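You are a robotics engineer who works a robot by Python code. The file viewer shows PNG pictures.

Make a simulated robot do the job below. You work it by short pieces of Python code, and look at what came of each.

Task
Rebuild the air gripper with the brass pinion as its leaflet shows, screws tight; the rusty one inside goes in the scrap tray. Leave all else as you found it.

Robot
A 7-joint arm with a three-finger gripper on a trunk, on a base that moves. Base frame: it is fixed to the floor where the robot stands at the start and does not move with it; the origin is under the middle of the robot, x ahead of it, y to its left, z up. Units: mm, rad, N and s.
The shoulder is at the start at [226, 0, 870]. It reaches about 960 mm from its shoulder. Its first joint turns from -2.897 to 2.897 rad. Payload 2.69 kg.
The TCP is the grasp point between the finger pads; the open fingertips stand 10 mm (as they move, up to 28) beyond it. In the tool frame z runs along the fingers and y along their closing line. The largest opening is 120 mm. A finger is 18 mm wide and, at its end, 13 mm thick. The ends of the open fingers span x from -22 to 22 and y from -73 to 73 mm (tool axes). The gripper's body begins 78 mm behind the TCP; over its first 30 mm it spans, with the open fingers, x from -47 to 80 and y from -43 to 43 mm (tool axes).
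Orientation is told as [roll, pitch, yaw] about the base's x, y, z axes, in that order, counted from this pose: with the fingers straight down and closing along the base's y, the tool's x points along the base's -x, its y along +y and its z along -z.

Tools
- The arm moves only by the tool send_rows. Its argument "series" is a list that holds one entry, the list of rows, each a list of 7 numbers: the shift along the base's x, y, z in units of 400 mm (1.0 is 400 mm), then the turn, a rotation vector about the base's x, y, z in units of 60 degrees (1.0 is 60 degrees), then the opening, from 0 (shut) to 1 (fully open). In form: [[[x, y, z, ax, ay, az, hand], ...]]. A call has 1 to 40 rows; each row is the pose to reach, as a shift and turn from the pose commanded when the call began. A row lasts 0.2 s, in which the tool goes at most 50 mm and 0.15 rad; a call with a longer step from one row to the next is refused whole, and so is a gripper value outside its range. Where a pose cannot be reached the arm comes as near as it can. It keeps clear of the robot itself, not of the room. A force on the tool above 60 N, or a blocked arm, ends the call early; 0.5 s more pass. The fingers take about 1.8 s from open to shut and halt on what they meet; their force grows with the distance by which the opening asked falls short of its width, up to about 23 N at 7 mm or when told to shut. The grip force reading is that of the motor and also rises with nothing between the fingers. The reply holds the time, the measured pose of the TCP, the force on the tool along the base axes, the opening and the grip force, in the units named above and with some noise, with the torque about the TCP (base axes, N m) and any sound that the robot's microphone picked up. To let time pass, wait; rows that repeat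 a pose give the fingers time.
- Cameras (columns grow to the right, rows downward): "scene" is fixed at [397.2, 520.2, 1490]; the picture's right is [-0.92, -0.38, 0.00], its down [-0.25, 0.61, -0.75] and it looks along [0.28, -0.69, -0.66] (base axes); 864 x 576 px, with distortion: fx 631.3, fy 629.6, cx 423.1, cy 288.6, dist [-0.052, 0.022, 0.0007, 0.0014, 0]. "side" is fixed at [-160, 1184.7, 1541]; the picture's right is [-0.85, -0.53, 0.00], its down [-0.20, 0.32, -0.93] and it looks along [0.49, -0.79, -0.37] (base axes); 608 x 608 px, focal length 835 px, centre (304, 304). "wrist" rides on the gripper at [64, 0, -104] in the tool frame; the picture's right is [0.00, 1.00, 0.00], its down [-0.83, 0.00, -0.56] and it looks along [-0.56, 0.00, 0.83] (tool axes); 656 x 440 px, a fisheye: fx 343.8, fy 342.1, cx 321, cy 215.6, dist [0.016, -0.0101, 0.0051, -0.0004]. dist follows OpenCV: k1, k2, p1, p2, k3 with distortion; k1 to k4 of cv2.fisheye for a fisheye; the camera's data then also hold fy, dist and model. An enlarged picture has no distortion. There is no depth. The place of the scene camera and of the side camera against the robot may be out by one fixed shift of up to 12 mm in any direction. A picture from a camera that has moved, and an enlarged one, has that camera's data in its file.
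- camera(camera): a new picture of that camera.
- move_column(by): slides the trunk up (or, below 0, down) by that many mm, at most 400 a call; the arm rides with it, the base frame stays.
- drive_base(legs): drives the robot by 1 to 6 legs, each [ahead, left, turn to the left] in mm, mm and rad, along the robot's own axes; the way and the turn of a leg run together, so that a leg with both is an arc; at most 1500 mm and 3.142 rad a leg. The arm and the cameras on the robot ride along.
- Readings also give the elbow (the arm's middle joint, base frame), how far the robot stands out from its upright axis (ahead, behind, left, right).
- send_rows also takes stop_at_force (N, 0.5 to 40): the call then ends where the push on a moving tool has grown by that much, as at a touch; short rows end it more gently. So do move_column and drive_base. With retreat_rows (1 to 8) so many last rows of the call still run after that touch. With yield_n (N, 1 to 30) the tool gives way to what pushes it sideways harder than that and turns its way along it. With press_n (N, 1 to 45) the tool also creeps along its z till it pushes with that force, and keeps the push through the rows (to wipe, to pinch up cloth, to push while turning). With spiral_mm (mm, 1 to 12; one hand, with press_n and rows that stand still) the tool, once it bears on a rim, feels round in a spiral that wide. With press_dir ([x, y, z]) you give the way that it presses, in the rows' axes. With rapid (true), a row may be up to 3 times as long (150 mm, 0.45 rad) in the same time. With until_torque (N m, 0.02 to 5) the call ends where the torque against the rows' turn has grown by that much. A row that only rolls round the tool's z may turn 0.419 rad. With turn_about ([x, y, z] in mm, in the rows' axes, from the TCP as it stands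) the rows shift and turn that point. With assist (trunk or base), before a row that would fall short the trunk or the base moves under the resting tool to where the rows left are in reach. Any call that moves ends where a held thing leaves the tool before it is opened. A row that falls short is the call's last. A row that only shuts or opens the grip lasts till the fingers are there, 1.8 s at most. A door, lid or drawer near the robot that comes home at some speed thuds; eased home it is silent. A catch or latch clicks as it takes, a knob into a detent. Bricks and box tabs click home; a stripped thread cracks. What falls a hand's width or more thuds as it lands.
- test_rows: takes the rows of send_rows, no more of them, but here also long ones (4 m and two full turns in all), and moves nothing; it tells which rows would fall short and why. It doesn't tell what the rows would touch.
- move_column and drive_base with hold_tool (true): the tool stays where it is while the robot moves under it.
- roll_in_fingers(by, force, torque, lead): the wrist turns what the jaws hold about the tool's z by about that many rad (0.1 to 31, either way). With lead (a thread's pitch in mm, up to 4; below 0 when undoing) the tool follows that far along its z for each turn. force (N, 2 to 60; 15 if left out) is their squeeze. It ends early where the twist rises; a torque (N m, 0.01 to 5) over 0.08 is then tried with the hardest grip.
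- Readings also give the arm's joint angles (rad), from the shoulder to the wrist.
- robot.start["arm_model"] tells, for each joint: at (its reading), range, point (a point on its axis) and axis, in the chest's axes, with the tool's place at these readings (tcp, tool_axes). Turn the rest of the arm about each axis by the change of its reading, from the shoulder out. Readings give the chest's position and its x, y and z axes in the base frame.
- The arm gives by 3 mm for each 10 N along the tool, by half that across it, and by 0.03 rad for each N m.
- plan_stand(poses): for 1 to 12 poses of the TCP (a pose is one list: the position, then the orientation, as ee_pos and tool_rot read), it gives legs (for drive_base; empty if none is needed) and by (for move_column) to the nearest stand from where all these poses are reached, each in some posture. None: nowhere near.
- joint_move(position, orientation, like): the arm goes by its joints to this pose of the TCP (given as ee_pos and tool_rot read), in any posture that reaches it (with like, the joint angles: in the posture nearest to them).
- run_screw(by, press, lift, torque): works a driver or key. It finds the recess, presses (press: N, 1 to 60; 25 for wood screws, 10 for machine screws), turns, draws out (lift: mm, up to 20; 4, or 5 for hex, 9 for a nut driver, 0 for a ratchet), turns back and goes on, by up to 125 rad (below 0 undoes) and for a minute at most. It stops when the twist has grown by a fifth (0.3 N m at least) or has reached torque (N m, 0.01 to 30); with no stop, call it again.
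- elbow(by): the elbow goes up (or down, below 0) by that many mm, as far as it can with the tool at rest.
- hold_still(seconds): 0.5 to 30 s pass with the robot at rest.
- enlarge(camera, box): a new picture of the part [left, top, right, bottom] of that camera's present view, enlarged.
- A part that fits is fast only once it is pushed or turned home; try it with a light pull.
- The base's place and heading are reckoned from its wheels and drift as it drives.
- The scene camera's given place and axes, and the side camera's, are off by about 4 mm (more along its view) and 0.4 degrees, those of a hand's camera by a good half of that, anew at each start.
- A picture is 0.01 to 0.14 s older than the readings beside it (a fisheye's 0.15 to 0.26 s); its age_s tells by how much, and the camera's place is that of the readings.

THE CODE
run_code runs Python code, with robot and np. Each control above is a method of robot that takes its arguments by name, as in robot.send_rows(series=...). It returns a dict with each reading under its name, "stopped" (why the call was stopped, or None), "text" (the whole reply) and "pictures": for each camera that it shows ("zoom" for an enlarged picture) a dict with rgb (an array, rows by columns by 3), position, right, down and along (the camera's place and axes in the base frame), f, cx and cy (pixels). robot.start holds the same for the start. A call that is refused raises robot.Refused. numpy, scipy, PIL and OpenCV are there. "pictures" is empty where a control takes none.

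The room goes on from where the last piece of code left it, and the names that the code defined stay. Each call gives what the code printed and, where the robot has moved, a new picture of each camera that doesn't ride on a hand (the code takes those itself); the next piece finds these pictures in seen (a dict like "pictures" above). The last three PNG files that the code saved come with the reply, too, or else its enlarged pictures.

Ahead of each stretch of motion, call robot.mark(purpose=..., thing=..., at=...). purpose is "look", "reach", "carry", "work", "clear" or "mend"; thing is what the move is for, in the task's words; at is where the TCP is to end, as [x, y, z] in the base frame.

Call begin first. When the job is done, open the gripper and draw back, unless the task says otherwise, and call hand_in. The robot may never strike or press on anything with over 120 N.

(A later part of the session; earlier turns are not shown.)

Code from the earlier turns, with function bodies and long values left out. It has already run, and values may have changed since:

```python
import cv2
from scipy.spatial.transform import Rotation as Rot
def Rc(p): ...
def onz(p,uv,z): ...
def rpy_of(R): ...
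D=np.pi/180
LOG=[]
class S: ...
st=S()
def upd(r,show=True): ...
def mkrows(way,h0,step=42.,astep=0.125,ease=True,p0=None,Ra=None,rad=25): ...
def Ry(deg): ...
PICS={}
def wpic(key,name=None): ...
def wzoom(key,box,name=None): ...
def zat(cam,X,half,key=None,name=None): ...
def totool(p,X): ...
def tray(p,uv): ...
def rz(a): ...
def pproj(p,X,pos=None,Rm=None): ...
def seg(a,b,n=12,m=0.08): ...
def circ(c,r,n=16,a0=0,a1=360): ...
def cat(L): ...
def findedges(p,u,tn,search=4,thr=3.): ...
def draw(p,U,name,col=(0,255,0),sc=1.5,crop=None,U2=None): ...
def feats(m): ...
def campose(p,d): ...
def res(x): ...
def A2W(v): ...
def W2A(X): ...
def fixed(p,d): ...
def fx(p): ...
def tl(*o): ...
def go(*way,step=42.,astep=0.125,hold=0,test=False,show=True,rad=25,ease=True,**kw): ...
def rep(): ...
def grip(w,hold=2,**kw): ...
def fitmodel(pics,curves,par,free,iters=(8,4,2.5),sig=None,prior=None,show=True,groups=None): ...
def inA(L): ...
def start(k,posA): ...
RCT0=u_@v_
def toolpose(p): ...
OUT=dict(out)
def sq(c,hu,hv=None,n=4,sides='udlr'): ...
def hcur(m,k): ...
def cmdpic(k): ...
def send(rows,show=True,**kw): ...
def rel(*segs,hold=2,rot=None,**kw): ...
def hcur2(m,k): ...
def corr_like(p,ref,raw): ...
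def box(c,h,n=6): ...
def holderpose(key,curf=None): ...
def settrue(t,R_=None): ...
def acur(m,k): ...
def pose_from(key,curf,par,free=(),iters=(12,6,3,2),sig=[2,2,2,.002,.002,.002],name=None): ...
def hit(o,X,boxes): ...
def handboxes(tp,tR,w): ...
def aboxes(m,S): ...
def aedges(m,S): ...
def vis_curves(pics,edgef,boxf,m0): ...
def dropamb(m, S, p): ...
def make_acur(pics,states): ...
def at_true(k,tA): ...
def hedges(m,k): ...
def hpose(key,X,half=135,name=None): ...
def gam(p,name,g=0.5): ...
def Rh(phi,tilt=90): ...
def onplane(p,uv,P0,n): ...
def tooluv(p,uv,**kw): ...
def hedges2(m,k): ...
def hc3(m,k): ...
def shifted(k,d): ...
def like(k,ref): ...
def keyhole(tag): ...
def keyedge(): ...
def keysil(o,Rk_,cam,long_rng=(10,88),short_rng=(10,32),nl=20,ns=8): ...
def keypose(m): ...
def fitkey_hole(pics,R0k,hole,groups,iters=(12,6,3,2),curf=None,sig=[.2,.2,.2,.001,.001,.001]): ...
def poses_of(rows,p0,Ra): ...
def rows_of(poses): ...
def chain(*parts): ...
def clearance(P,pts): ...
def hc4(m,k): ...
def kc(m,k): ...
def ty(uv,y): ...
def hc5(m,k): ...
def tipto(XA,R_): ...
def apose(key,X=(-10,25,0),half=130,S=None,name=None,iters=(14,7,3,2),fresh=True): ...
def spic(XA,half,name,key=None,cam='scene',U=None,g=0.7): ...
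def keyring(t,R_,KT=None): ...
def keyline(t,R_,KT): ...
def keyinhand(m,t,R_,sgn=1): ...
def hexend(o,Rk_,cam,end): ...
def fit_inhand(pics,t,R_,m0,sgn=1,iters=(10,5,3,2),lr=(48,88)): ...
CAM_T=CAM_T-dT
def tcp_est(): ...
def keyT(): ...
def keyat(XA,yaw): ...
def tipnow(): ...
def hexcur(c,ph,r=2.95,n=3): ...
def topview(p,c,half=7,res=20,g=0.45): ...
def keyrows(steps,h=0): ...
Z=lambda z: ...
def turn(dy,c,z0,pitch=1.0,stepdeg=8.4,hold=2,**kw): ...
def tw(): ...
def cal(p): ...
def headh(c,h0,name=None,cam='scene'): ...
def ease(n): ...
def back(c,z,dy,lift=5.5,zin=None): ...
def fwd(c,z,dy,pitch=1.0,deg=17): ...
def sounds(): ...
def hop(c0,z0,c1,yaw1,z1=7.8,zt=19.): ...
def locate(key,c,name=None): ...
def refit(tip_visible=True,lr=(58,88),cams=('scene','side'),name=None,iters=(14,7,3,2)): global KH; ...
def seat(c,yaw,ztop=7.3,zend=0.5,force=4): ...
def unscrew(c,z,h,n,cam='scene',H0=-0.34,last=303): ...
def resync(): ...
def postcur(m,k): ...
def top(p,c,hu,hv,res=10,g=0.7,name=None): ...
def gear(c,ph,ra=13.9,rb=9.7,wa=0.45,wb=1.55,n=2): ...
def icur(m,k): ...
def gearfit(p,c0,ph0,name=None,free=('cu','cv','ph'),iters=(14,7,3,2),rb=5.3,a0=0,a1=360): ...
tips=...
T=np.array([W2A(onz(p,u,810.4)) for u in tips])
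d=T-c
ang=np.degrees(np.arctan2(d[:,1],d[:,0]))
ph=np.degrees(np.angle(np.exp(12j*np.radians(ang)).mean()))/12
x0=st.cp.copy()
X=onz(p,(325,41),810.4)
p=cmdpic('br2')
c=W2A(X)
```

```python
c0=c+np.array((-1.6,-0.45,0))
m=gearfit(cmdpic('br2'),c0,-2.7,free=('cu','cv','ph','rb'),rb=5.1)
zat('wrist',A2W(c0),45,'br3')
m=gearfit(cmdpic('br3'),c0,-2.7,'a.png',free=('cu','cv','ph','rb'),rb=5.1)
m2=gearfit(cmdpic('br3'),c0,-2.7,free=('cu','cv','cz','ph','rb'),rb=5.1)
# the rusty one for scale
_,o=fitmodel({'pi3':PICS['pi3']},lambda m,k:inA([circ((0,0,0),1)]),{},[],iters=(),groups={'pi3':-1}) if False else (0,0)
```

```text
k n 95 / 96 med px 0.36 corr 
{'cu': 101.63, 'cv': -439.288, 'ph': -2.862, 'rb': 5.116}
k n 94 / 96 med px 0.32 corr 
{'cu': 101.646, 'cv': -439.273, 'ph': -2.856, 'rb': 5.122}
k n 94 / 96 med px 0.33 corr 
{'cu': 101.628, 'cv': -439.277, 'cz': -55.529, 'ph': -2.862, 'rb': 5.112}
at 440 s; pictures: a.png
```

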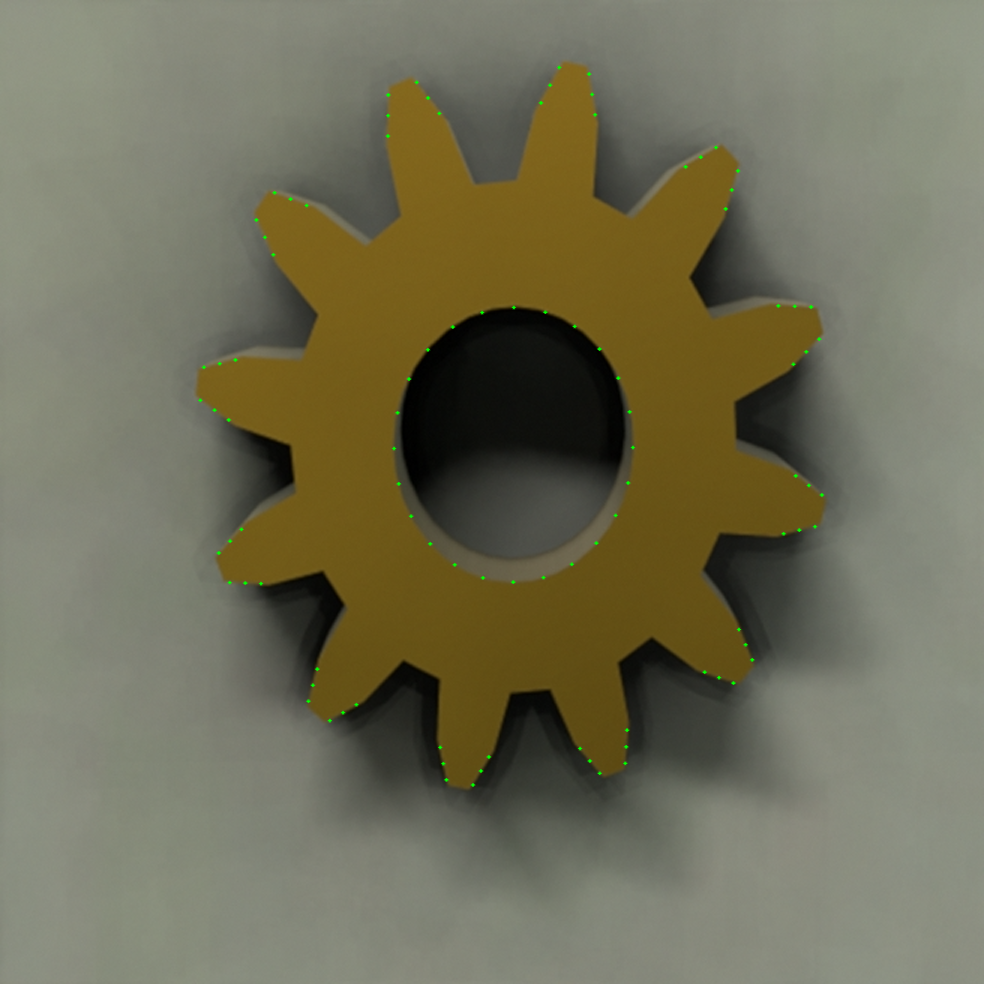

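```python
BC=np.array((m['cu'],m['cv'],-55.8)); BY=3.6+m['ph']
robot.mark(purpose='reach',thing='brass pinion',at=[float(x) for x in A2W(BC+(0,-0.5,20.5))])
go((A2W(BC+(4,0,38)),Ry(BY),40),(A2W(BC+(0,-0.5,32)),Ry(BY),40),step=14,rad=6,hold=2)
zat('wrist',A2W(BC),55,'br4')
m=gearfit(cmdpic('br4'),BC,m['ph'],'a.png',free=('cu','cv','ph','rb'),rb=5.1,iters=(25,12,5,2))
```

```text
t 441.6 cmdA [ 101.6 -439.8  -23.8] eeA [ 102.9 -438.2  -24.2] camA [ 102.1 -439.6  -23.7] rpy [0.06 0.06 0.86] cmd [0.   0.   0.74] 
  FA [-0.1  0.   0.4] MA [-0.02  0.03 -0.01] w 39.9 g 0.2 stop None | []
k n 5 / 96 med px 0.89 corr 
{'cu': 96.168, 'cv': -430.833, 'ph': 35.947, 'rb': 5.1}
at 442 s; pictures: scene, side, a.png
```

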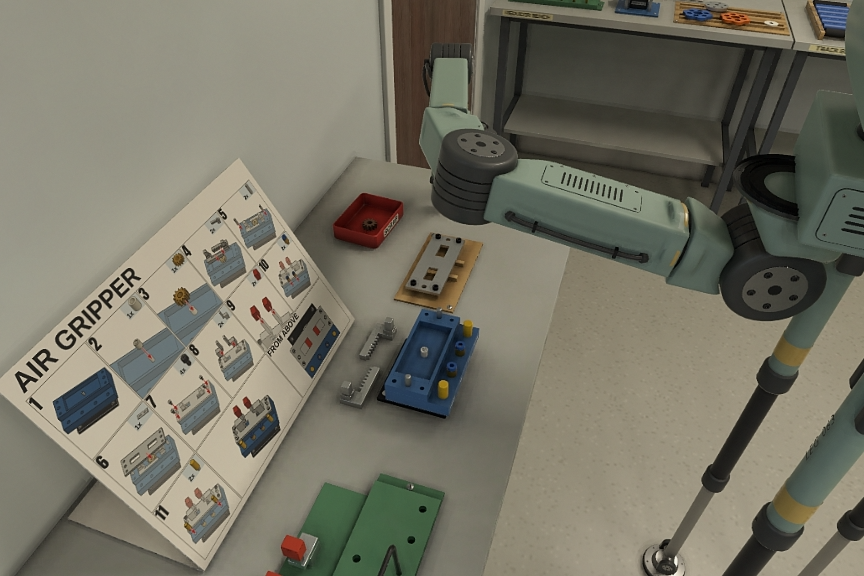

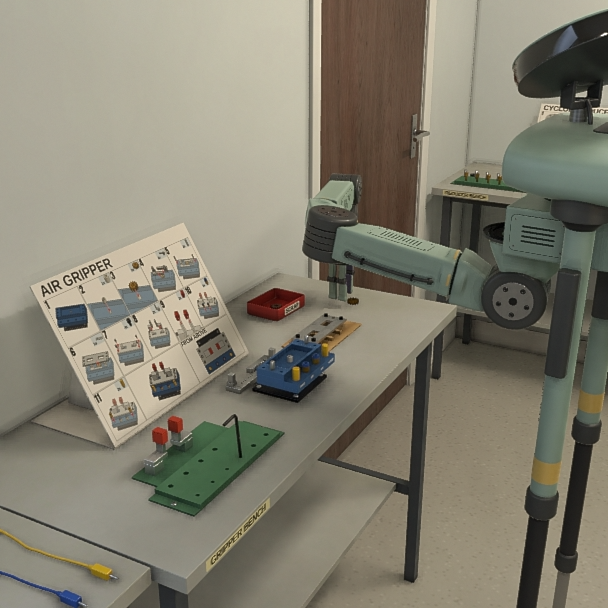

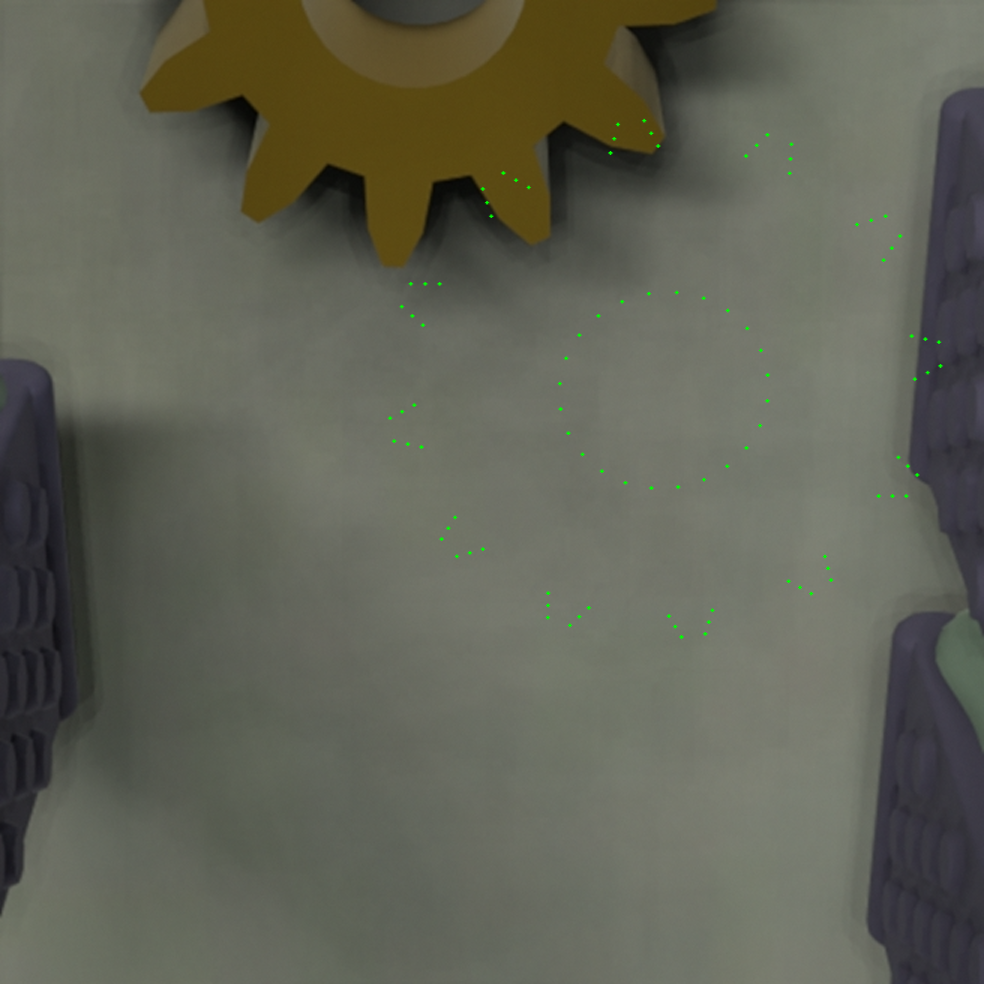

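```python
def findbrass(key,name=None):
    p=wpic(key+'w'); p=cmdpic(key+'w'); im=np.asarray(p['rgb']).astype(float)
    mk=((im[...,0]>1.08*im[...,1])&(im[...,1]>2.2*im[...,2])&(im[...,0]>50)).astype(np.uint8)
    n,lab,stt,cen=cv2.connectedComponentsWithStats(mk); i=1+np.argmax(stt[1:,4]); X=onz(p,cen[i],810.4)
    zat('wrist',X,55,key); q=cmdpic(key); cA=W2A(X)
    t_=top(q,cA,20,20,res=10,g=1).astype(float); mk=((t_[...,0]>1.08*t_[...,1])&(t_[...,1]>2.2*t_[...,2])&(t_[...,0]>45))
    yy,xx=np.nonzero(mk); du=20-xx/10; dv=yy/10-20; cu,cv=du.mean(),dv.mean(); rr=np.hypot(du-cu,dv-cv); s=rr>11.5
    ph=np.degrees(np.angle(np.exp(12j*np.arctan2(dv-cv,du-cu))[s].mean()))/12
    return gearfit(q,cA+(cu,cv,0),ph,name,free=('cu','cv','ph','rb'),rb=5.1,iters=(20,10,5,2))
m=findbrass('br5')
upd(robot.hold_still(seconds=1.0),False)
m=findbrass('br6','a.png')
wpic('w','b.png')
```

```text
k n 96 / 96 med px 0.49 corr 
{'cu': 75.56, 'cv': -441.982, 'ph': -7.212, 'rb': 5.16}
k n 96 / 96 med px 0.49 corr 
{'cu': 75.431, 'cv': -441.992, 'ph': -7.255, 'rb': 5.159}
at 443 s; pictures: scene, side, a.png, b.png
```

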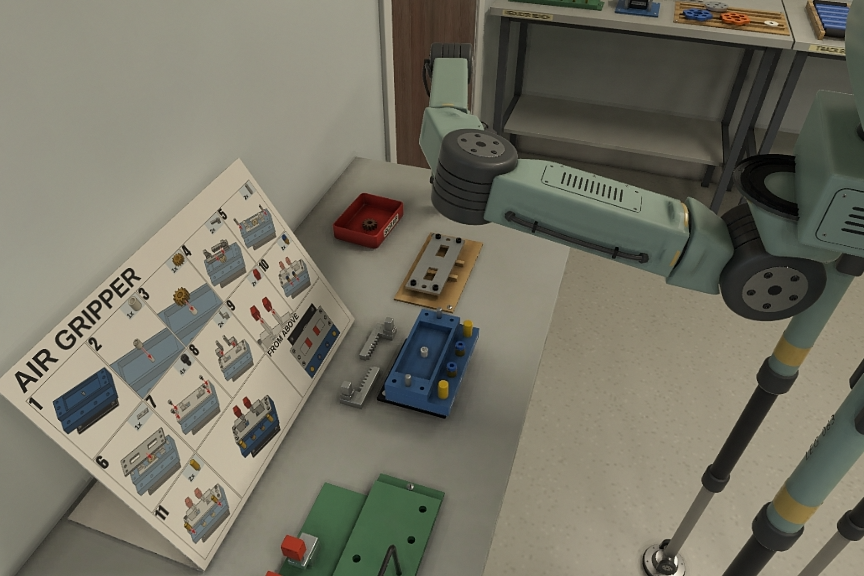

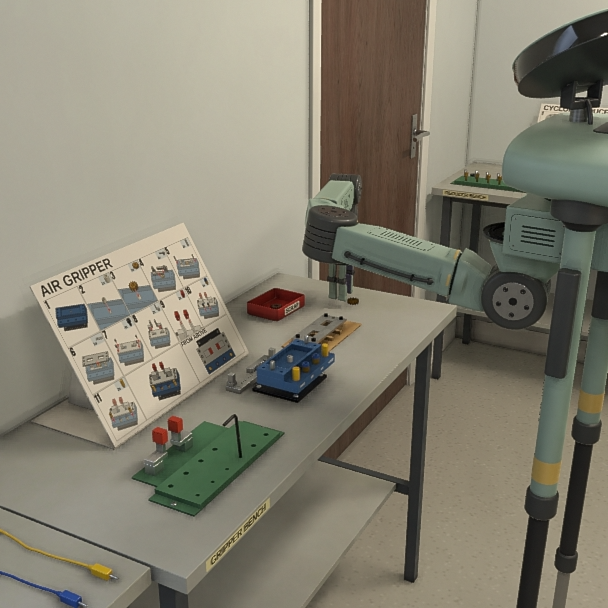

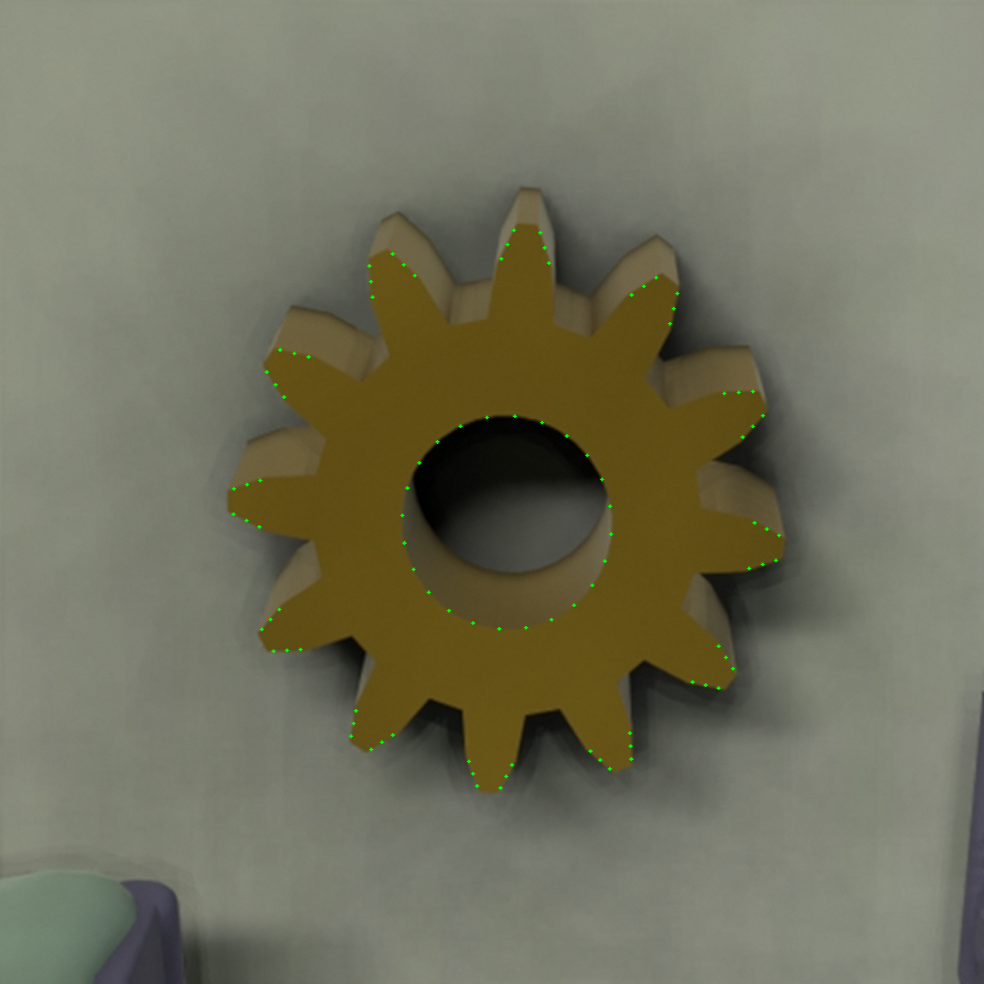

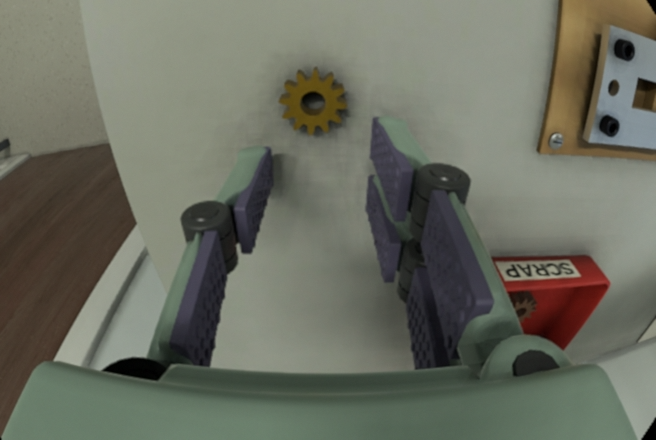

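```python
BC=np.array((m['cu'],m['cv'],-55.8)); BY=3.6+m['ph']
robot.mark(purpose='reach',thing='brass pinion',at=[float(x) for x in A2W(BC+(0,-0.5,20.5))])
go((A2W(BC+(0,-0.5,31)),Ry(BY),40),step=9,rad=4,hold=3)
zat('wrist',A2W(BC),55,'br7')
m=gearfit(cmdpic('br7'),BC,m['ph'],'a.png',free=('cu','cv','ph','rb'),rb=5.1,iters=(25,12,5,2))
```

```text
t 444.3 cmdA [  75.4 -442.5  -24.8] eeA [  76.  -442.1  -24.3] camA [  76.7 -443.   -26.3] rpy [-0.17  0.23 -3.72] cmd [ 0.    0.   -3.65] 
  FA [ 0.  -0.2 -0.1] MA [-0.03  0.   -0.02] w 39.9 g 0.0 stop None | []
k n 96 / 96 med px 0.27 corr 
{'cu': 74.724, 'cv': -440.839, 'ph': -7.274, 'rb': 5.128}
at 444 s; pictures: scene, side, a.png
```

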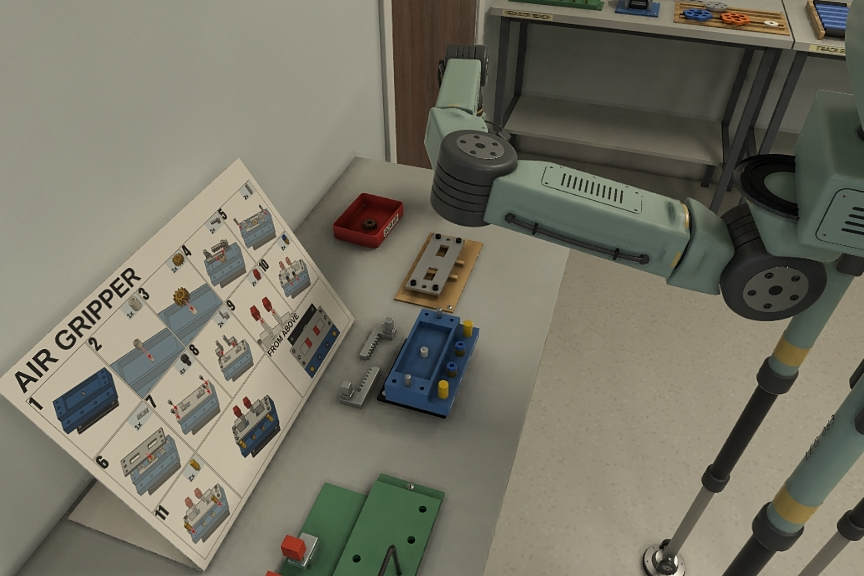

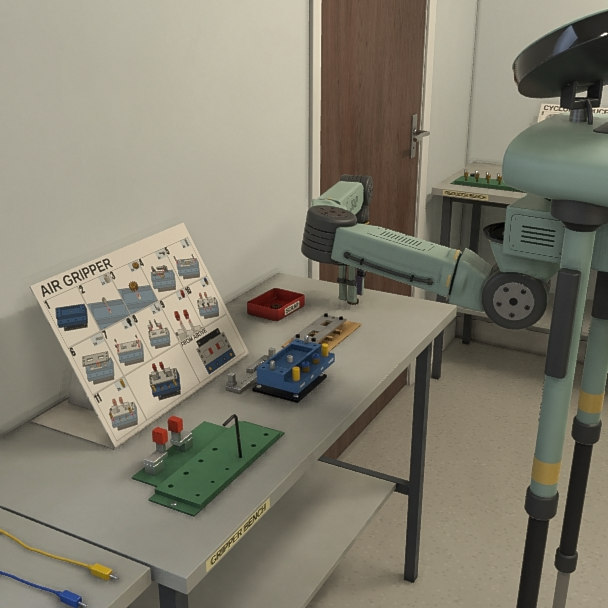

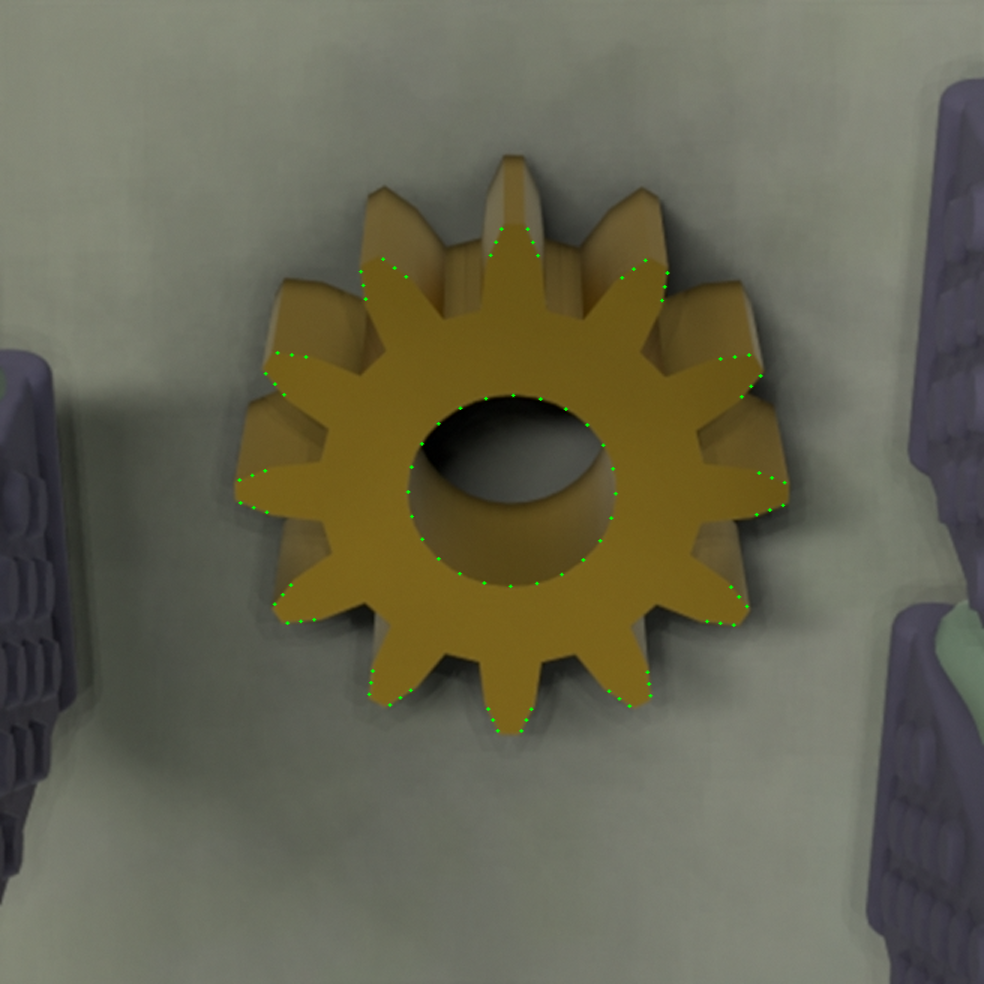

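```python
def geartool(key,c0,ph0=0,name=None,free=('x','y','z','ph','rb'),iters=(20,10,5,2),ra=0,rb_=0):
    """pinion top centre in the tool frame (x,y,z), phase (deg about up), tilts"""
    p=dict(PICS[key]); Rt_,_=None,None
    # put the tool at the origin, pointing down with yaw 0
    R0=Ry(0); Rtool=p['tR']; Rcam=Rc(p)@Rtool@R0.T
    q=dict(p); q['position']=R0@CAM_T; q['right'],q['down'],q['along']=Rcam; q.pop('w',None)
    def cur(m,k):
        X,T=cat(gear((0,0,0),m['ph'],n=3)+[circ((0,0,0),m['rb'],32)])
        Rg=Rot.from_euler('xy',[m['a'],m['b']],degrees=True).as_matrix()
        return X@Rg.T+[m['x'],m['y'],m['z']],T@Rg.T
    m,out=fitmodel({'k':q},cur,dict(x=c0[0],y=c0[1],z=c0[2],ph=ph0,rb=5.12,a=ra,b=rb_),list(free),iters=iters,groups={'k':-1})
    if name: draw(out['k'],out['k']['U'],name)
    return m
print('rusty on bush'); m1=geartool('pi2z',(0.4,0.3,-20.5),0,'a.png',free=('x','y','z','ph'))
print('rusty lifted'); m2=geartool('pi3z',(0.4,0.3,-20.5),0,'b.png')
print('brass'); m3=geartool('br7',(-0.7,1.6,-31),0)
print(RCT0, CAM_T)
```

```text
rusty on bush
k n 97 / 104 med px 0.33 corr 
{'x': -0.704, 'y': 0.844, 'z': -19.08, 'ph': 0.104}
rusty lifted
k n 95 / 104 med px 0.27 corr 
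{'x': -0.68, 'y': 0.92, 'z': -19.081, 'ph': 0.14, 'rb': 5.119}
brass
k n 103 / 104 med px 0.21 corr 
{'x': -1.098, 'y': 1.631, 'z': -30.326, 'ph': 0.018, 'rb': 5.102}
[[ 5.36380686e-03 -8.30703539e-01 -5.56689195e-01]
 [ 9.99985613e-01  4.49043548e-03  2.93432863e-03]
 [ 6.22197377e-05 -5.56696925e-01  8.30715673e-01]] [  62.7    -0.15 -102.7 ]
at 444 s; pictures: a.png, b.png
```

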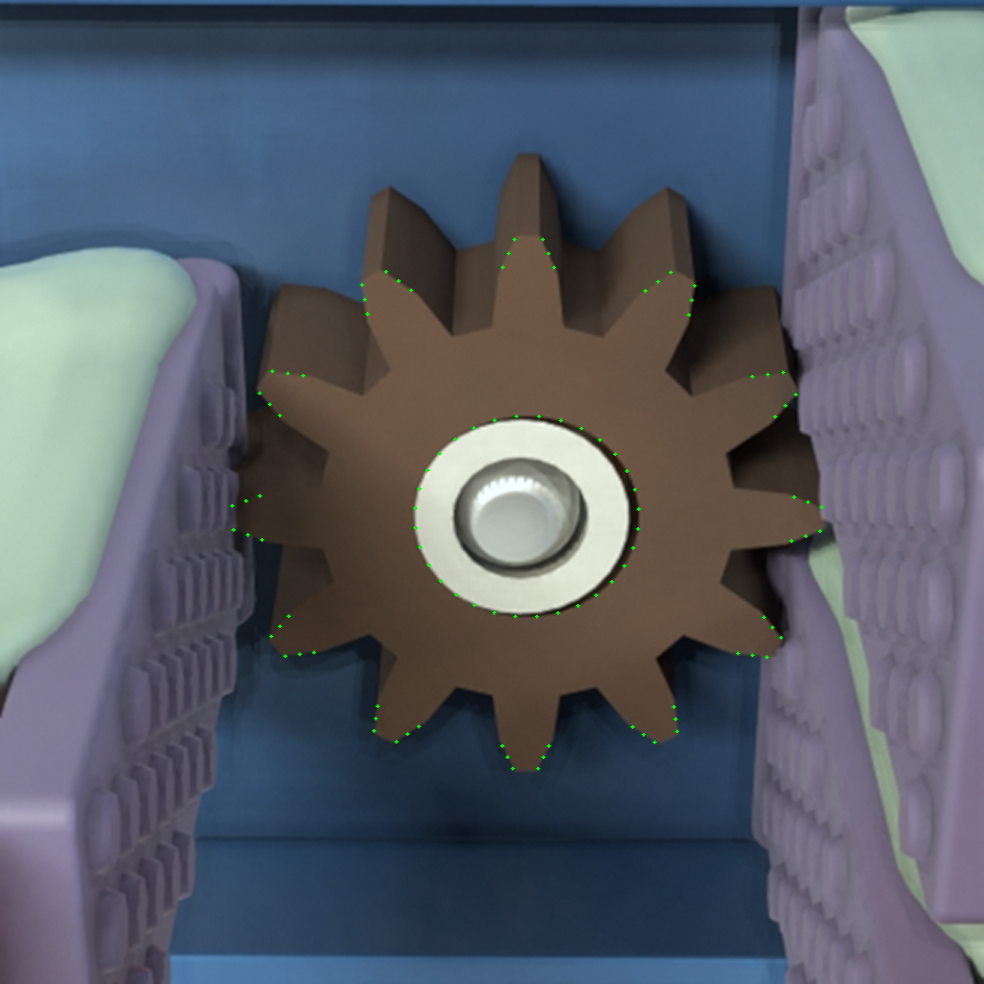

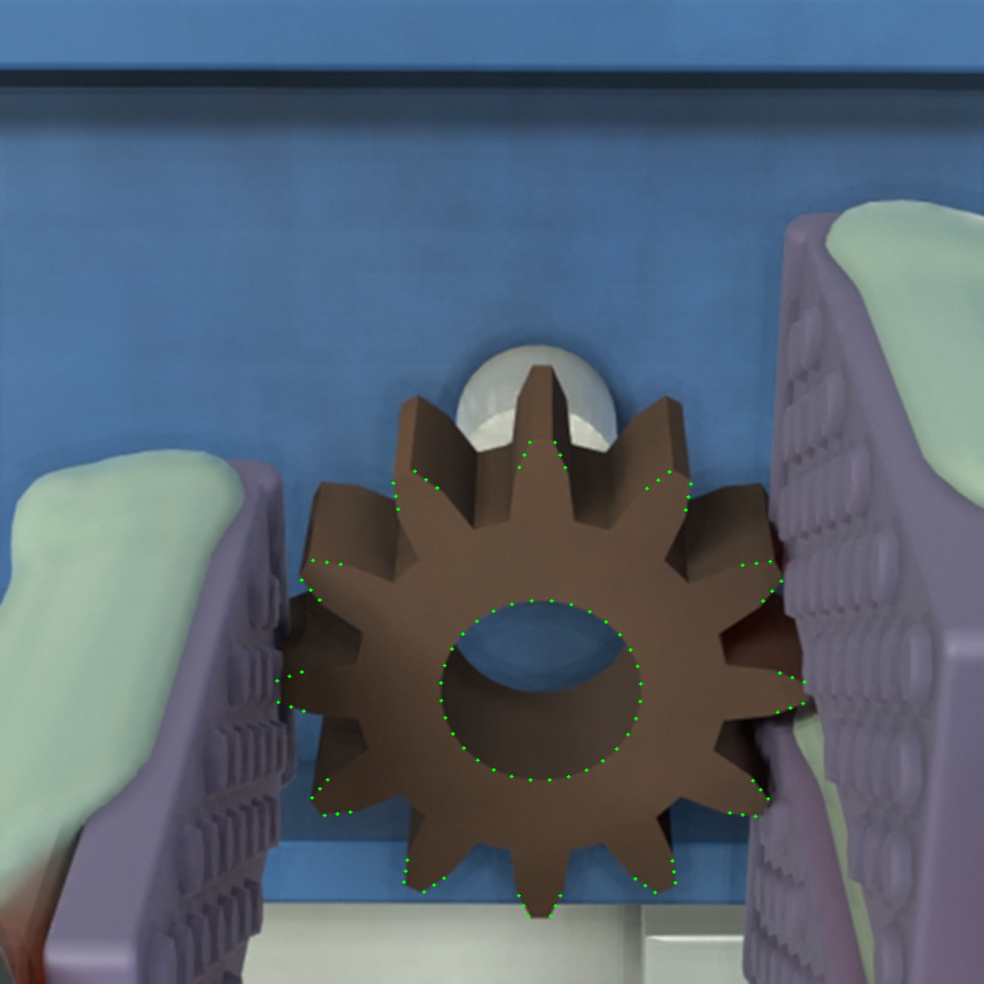

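```python
d=rz((BY-3.6)*D)@np.array((-0.45,0.7,-11.3))
r=rel((d,3,36),hold=1,stop_at_force=4)
grip(0,hold=2)
zat('wrist',st.cp+(0,0,-20),55,'br8')
mb=geartool('br8',(-0.7,0.88,-19.1),0,'a.png',free=('x','y','z','ph'))
```

```text
t 446.0 cmdA [  75.1 -441.7  -36.1] eeA [  74.9 -440.7  -33.9] camA [  75.8 -441.6  -38.3] rpy [-0.17  0.23 -3.72] cmd [ 0.    0.   -3.65] 
  FA [ 0.3 -0.1 -0.4] MA [-0.03 -0.04  0.02] w 35.6 g 0.1 stop None | []
t 447.2 cmdA [  75.1 -441.7  -36.1] eeA [  74.9 -440.7  -33.8] camA [  75.8 -441.6  -38.2] rpy [-0.17  0.23 -3.72] cmd [ 0.    0.   -3.65] 
  FA [-0.1 -0.3  0.1] MA [ 0.04 -0.    0.02] w 26.0 g 23.2 stop None | []
k n 102 / 104 med px 0.28 corr 
{'x': -0.326, 'y': 0.829, 'z': -19.178, 'ph': 0.073}
at 447 s; pictures: scene, side, a.png
```

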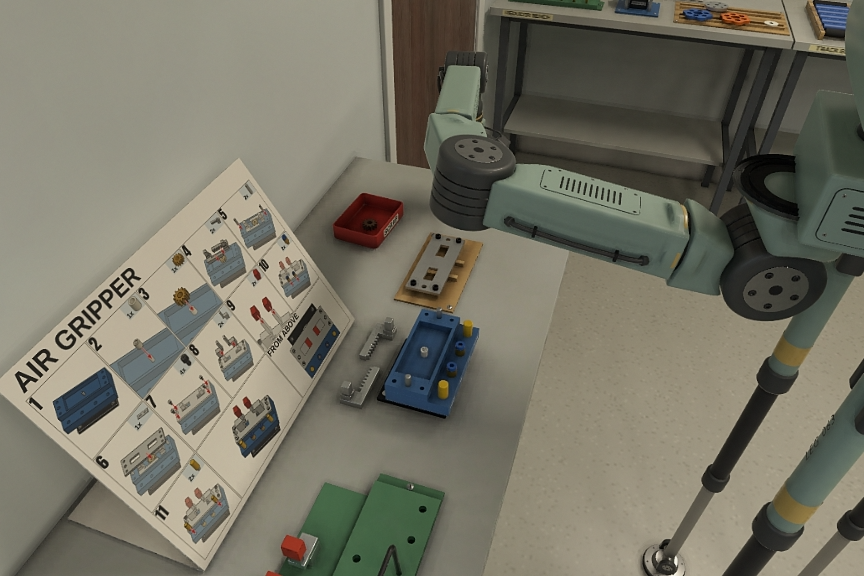

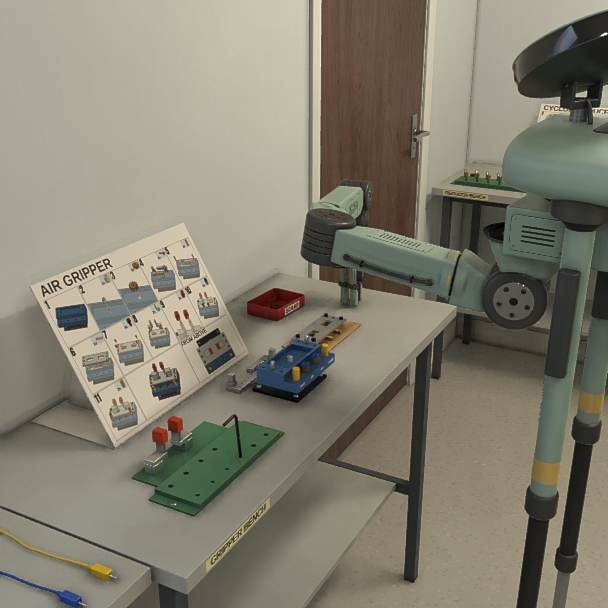

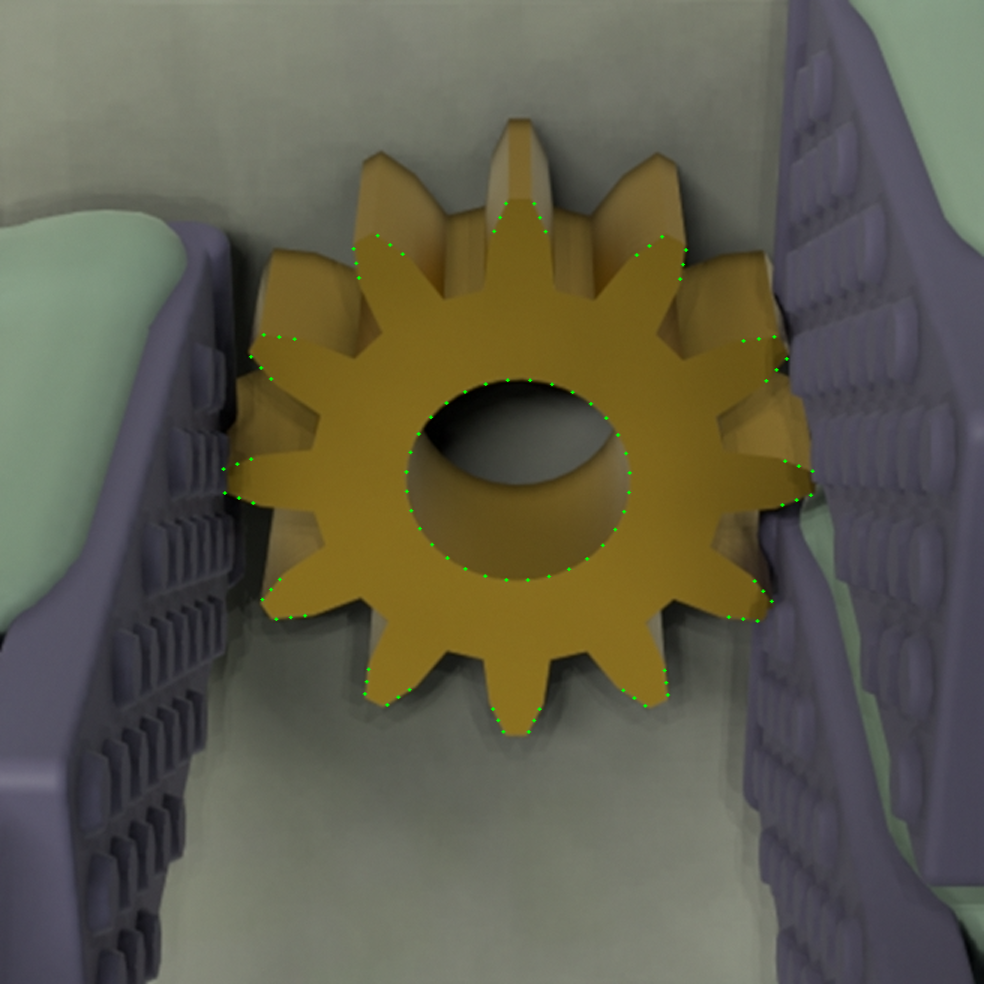

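```python
p=cal(zat('scene',A2W((0,0,-8)),22,'bush'))
def bcur(m,k): return inA([circ((m['cu'],m['cv'],-6.1),m['r'],32),circ((m['cu'],m['cv'],-6.1),m['ri'],20)])
mm,o=fitmodel({'k':p},bcur,dict(cu=0,cv=0,r=4.95,ri=3.1),['cu','cv','r','ri'],groups={'k':-1},iters=(8,5,3)); draw(o['k'],o['k']['U'],'b.png',sc=1.2)
robot.mark(purpose='carry',thing='brass pinion',at=[float(x) for x in A2W((-0.7,-0.7,14.4))])
c=W2A(st.cp)
go((A2W(c+(0,3,30)),Ry(BY),0),(A2W((45,-260,40)),Ry(0),0),(A2W((3,-60,62)),Ry(3.6),0),(A2W((-0.7,-0.7,56)),Ry(3.6),0),(A2W((-0.7,-0.7,29.5)),Ry(3.6),0),step=34,rad=16,hold=3)
t,R_=apose('pb0',X=(-15,0,-5),half=180,name='a.png')
zat('wrist',st.cp+(0,0,-20),55,'pb0z'); mb=geartool('pb0z',(-0.33,0.83,-19.2),0,'c.png',free=('x','y','z','ph'))
```

```text
k n 52 / 52 med px 0.07 corr 
{'cu': 0.207, 'cv': 0.23, 'r': 5.002, 'ri': 3.12}
t 451.3 cmdA [-0.7 -0.7 29.5] eeA [-0.2  0.3 28.4] camA [ 0.1 -0.7 29. ] rpy [-0.06  0.17  3.38] cmd [0.  0.  3.6] 
  FA [ 0.1  0.2 -0.5] MA [ 0.03 -0.    0.01] w 26.0 g 22.6 stop None | []
pb0 n 182 / 187 med px 0.17 corr [-3.737e-01 -2.783e-01  1.587e-01  1.000e-03  3.000e-04  6.000e-04]
TRUE [-1.12 -1.28 29.64] [-0.18  0.19  3.29]
k n 103 / 104 med px 0.27 corr 
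{'x': -0.464, 'y': 0.757, 'z': -18.912, 'ph': 0.047}
at 451 s; pictures: scene, side, b.png, a.png, c.png
```

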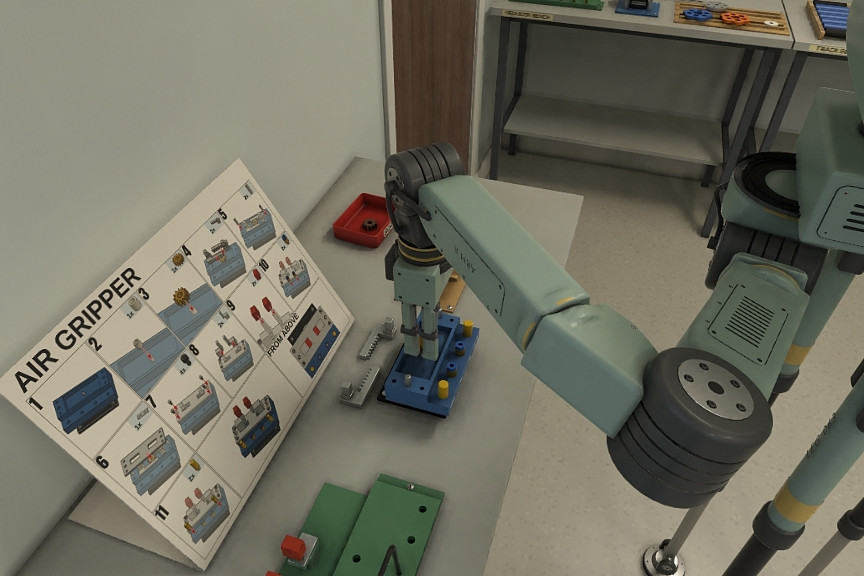

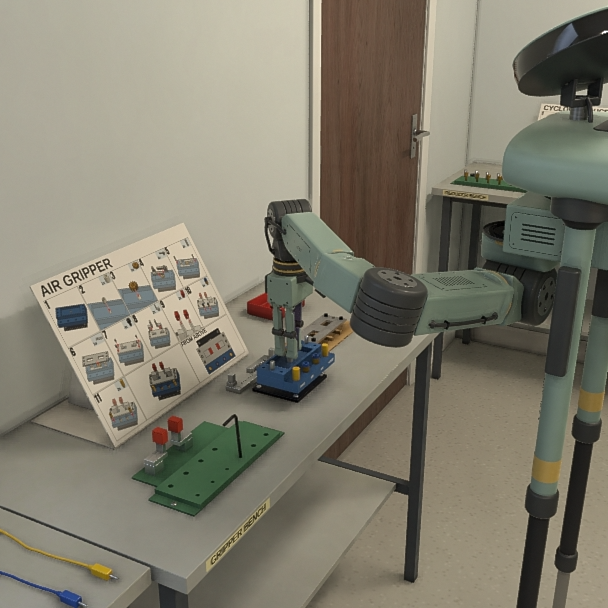

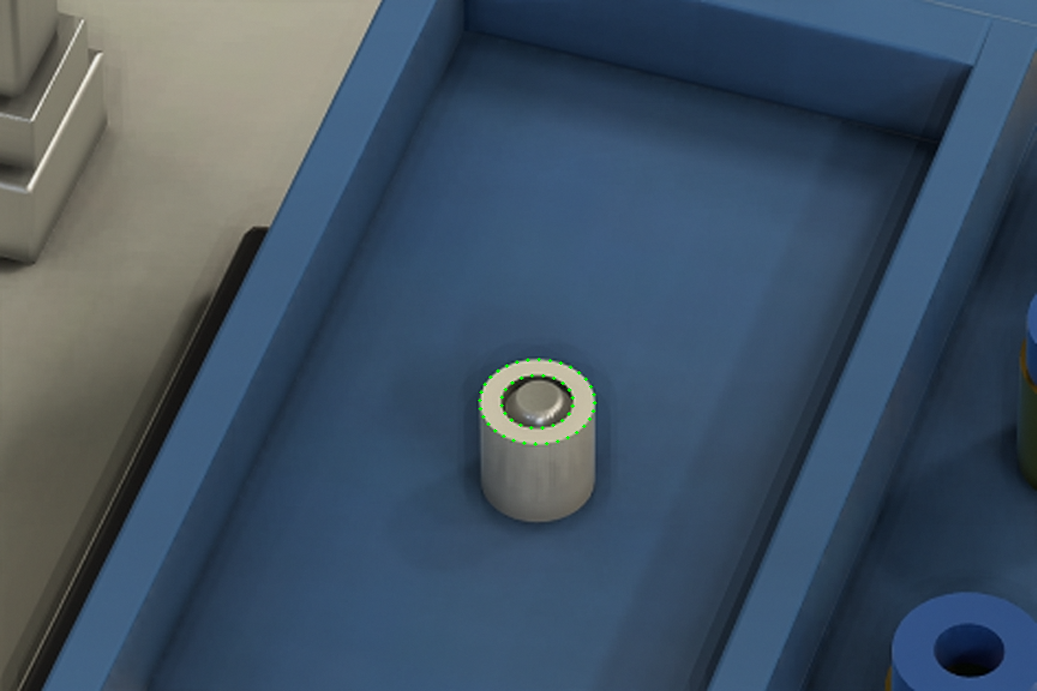

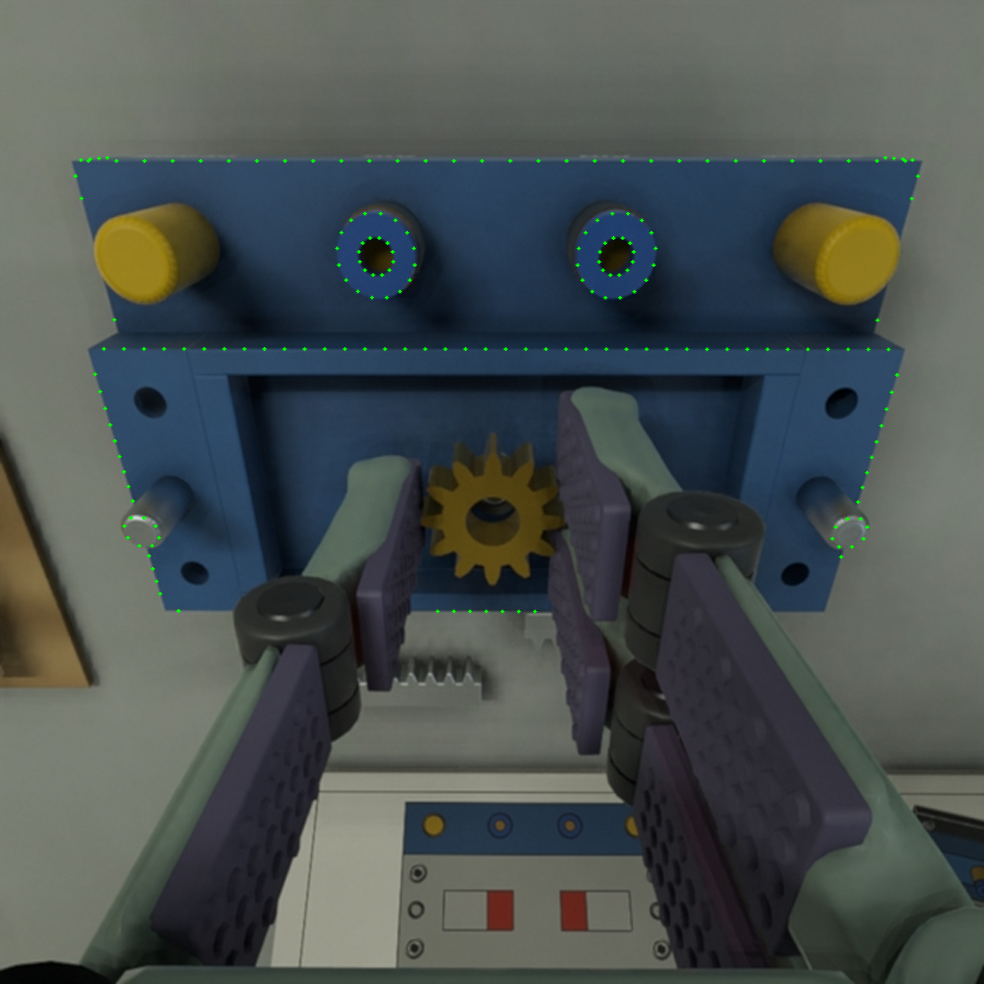

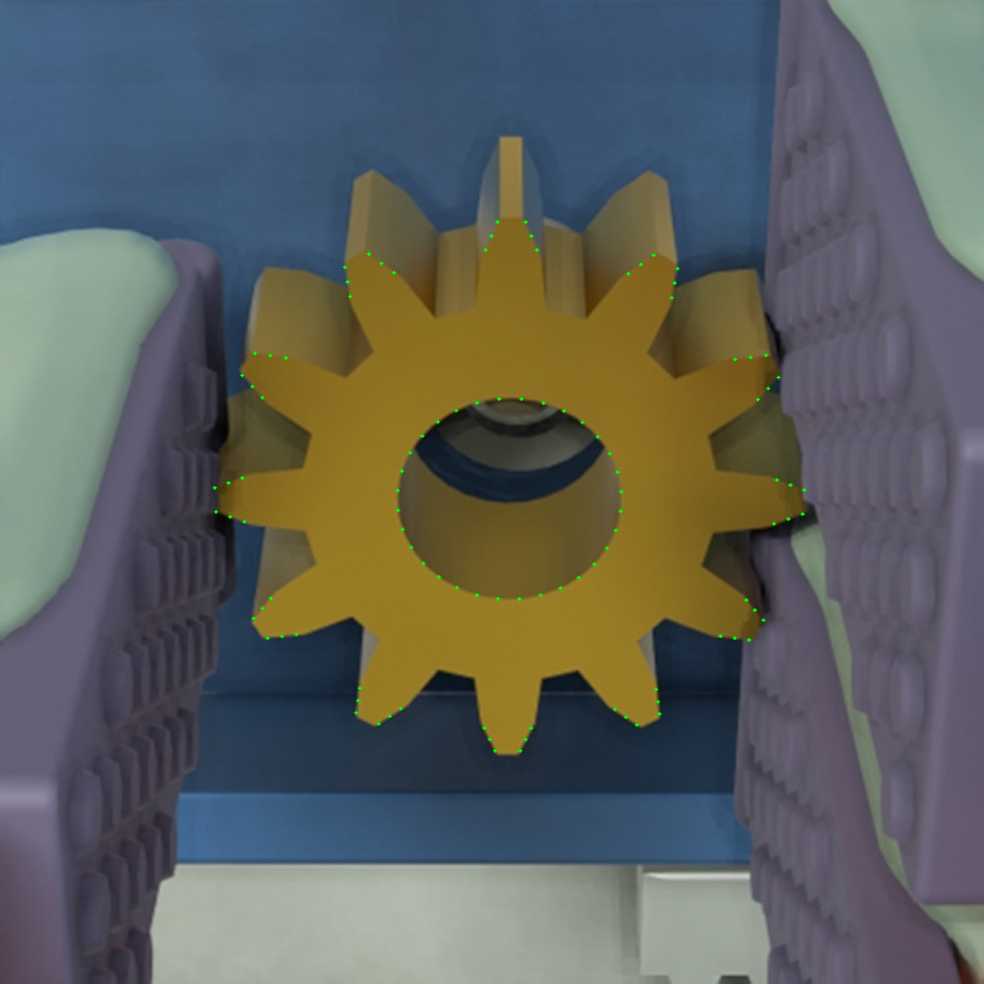

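```python
settrue(t,R_)
rel(((0.55,0.7,-1.5),1.6),((0.55,0.7,-3.6),1.1),hold=3,stop_at_force=3)
t,R_=apose('pb1',X=(-15,0,-5),half=180)
def pinbot(t,R_): return W2A(t+R_@Ry(0).T@np.array((0.70,0.77,-30.5)))
print('pinion bottom',pinbot(t,R_))
zat('wrist',st.cp+(0,0,-22),30,'pb1z'); q=like('pb1z',OUT['pb1']) if False else None
gam(PICS['pb1z'],'a.png',0.6)
```

```text
t 452.9 cmdA [-0.6 -0.6 26. ] eeA [ 0.1  1.1 27. ] camA [ 0.3 -0.2 24.7] rpy [-0.06  0.17  3.38] cmd [-0.18  0.19  3.29] 
  FA [ 0.1  0.1 -0.4] MA [-0.01 -0.04  0.02] w 26.0 g 22.5 stop None | []
pb1 n 183 / 187 med px 0.13 corr [-4.167e-01  1.504e-01  7.800e-01 -5.000e-04  0.000e+00  1.300e-03]
TRUE [-1.01 -0.74 26.8 ] [-0.18  0.19  3.28]
pinion bottom [-0.40550322 -0.06594294 -3.70657293]
at 453 s; pictures: scene, side, a.png
```

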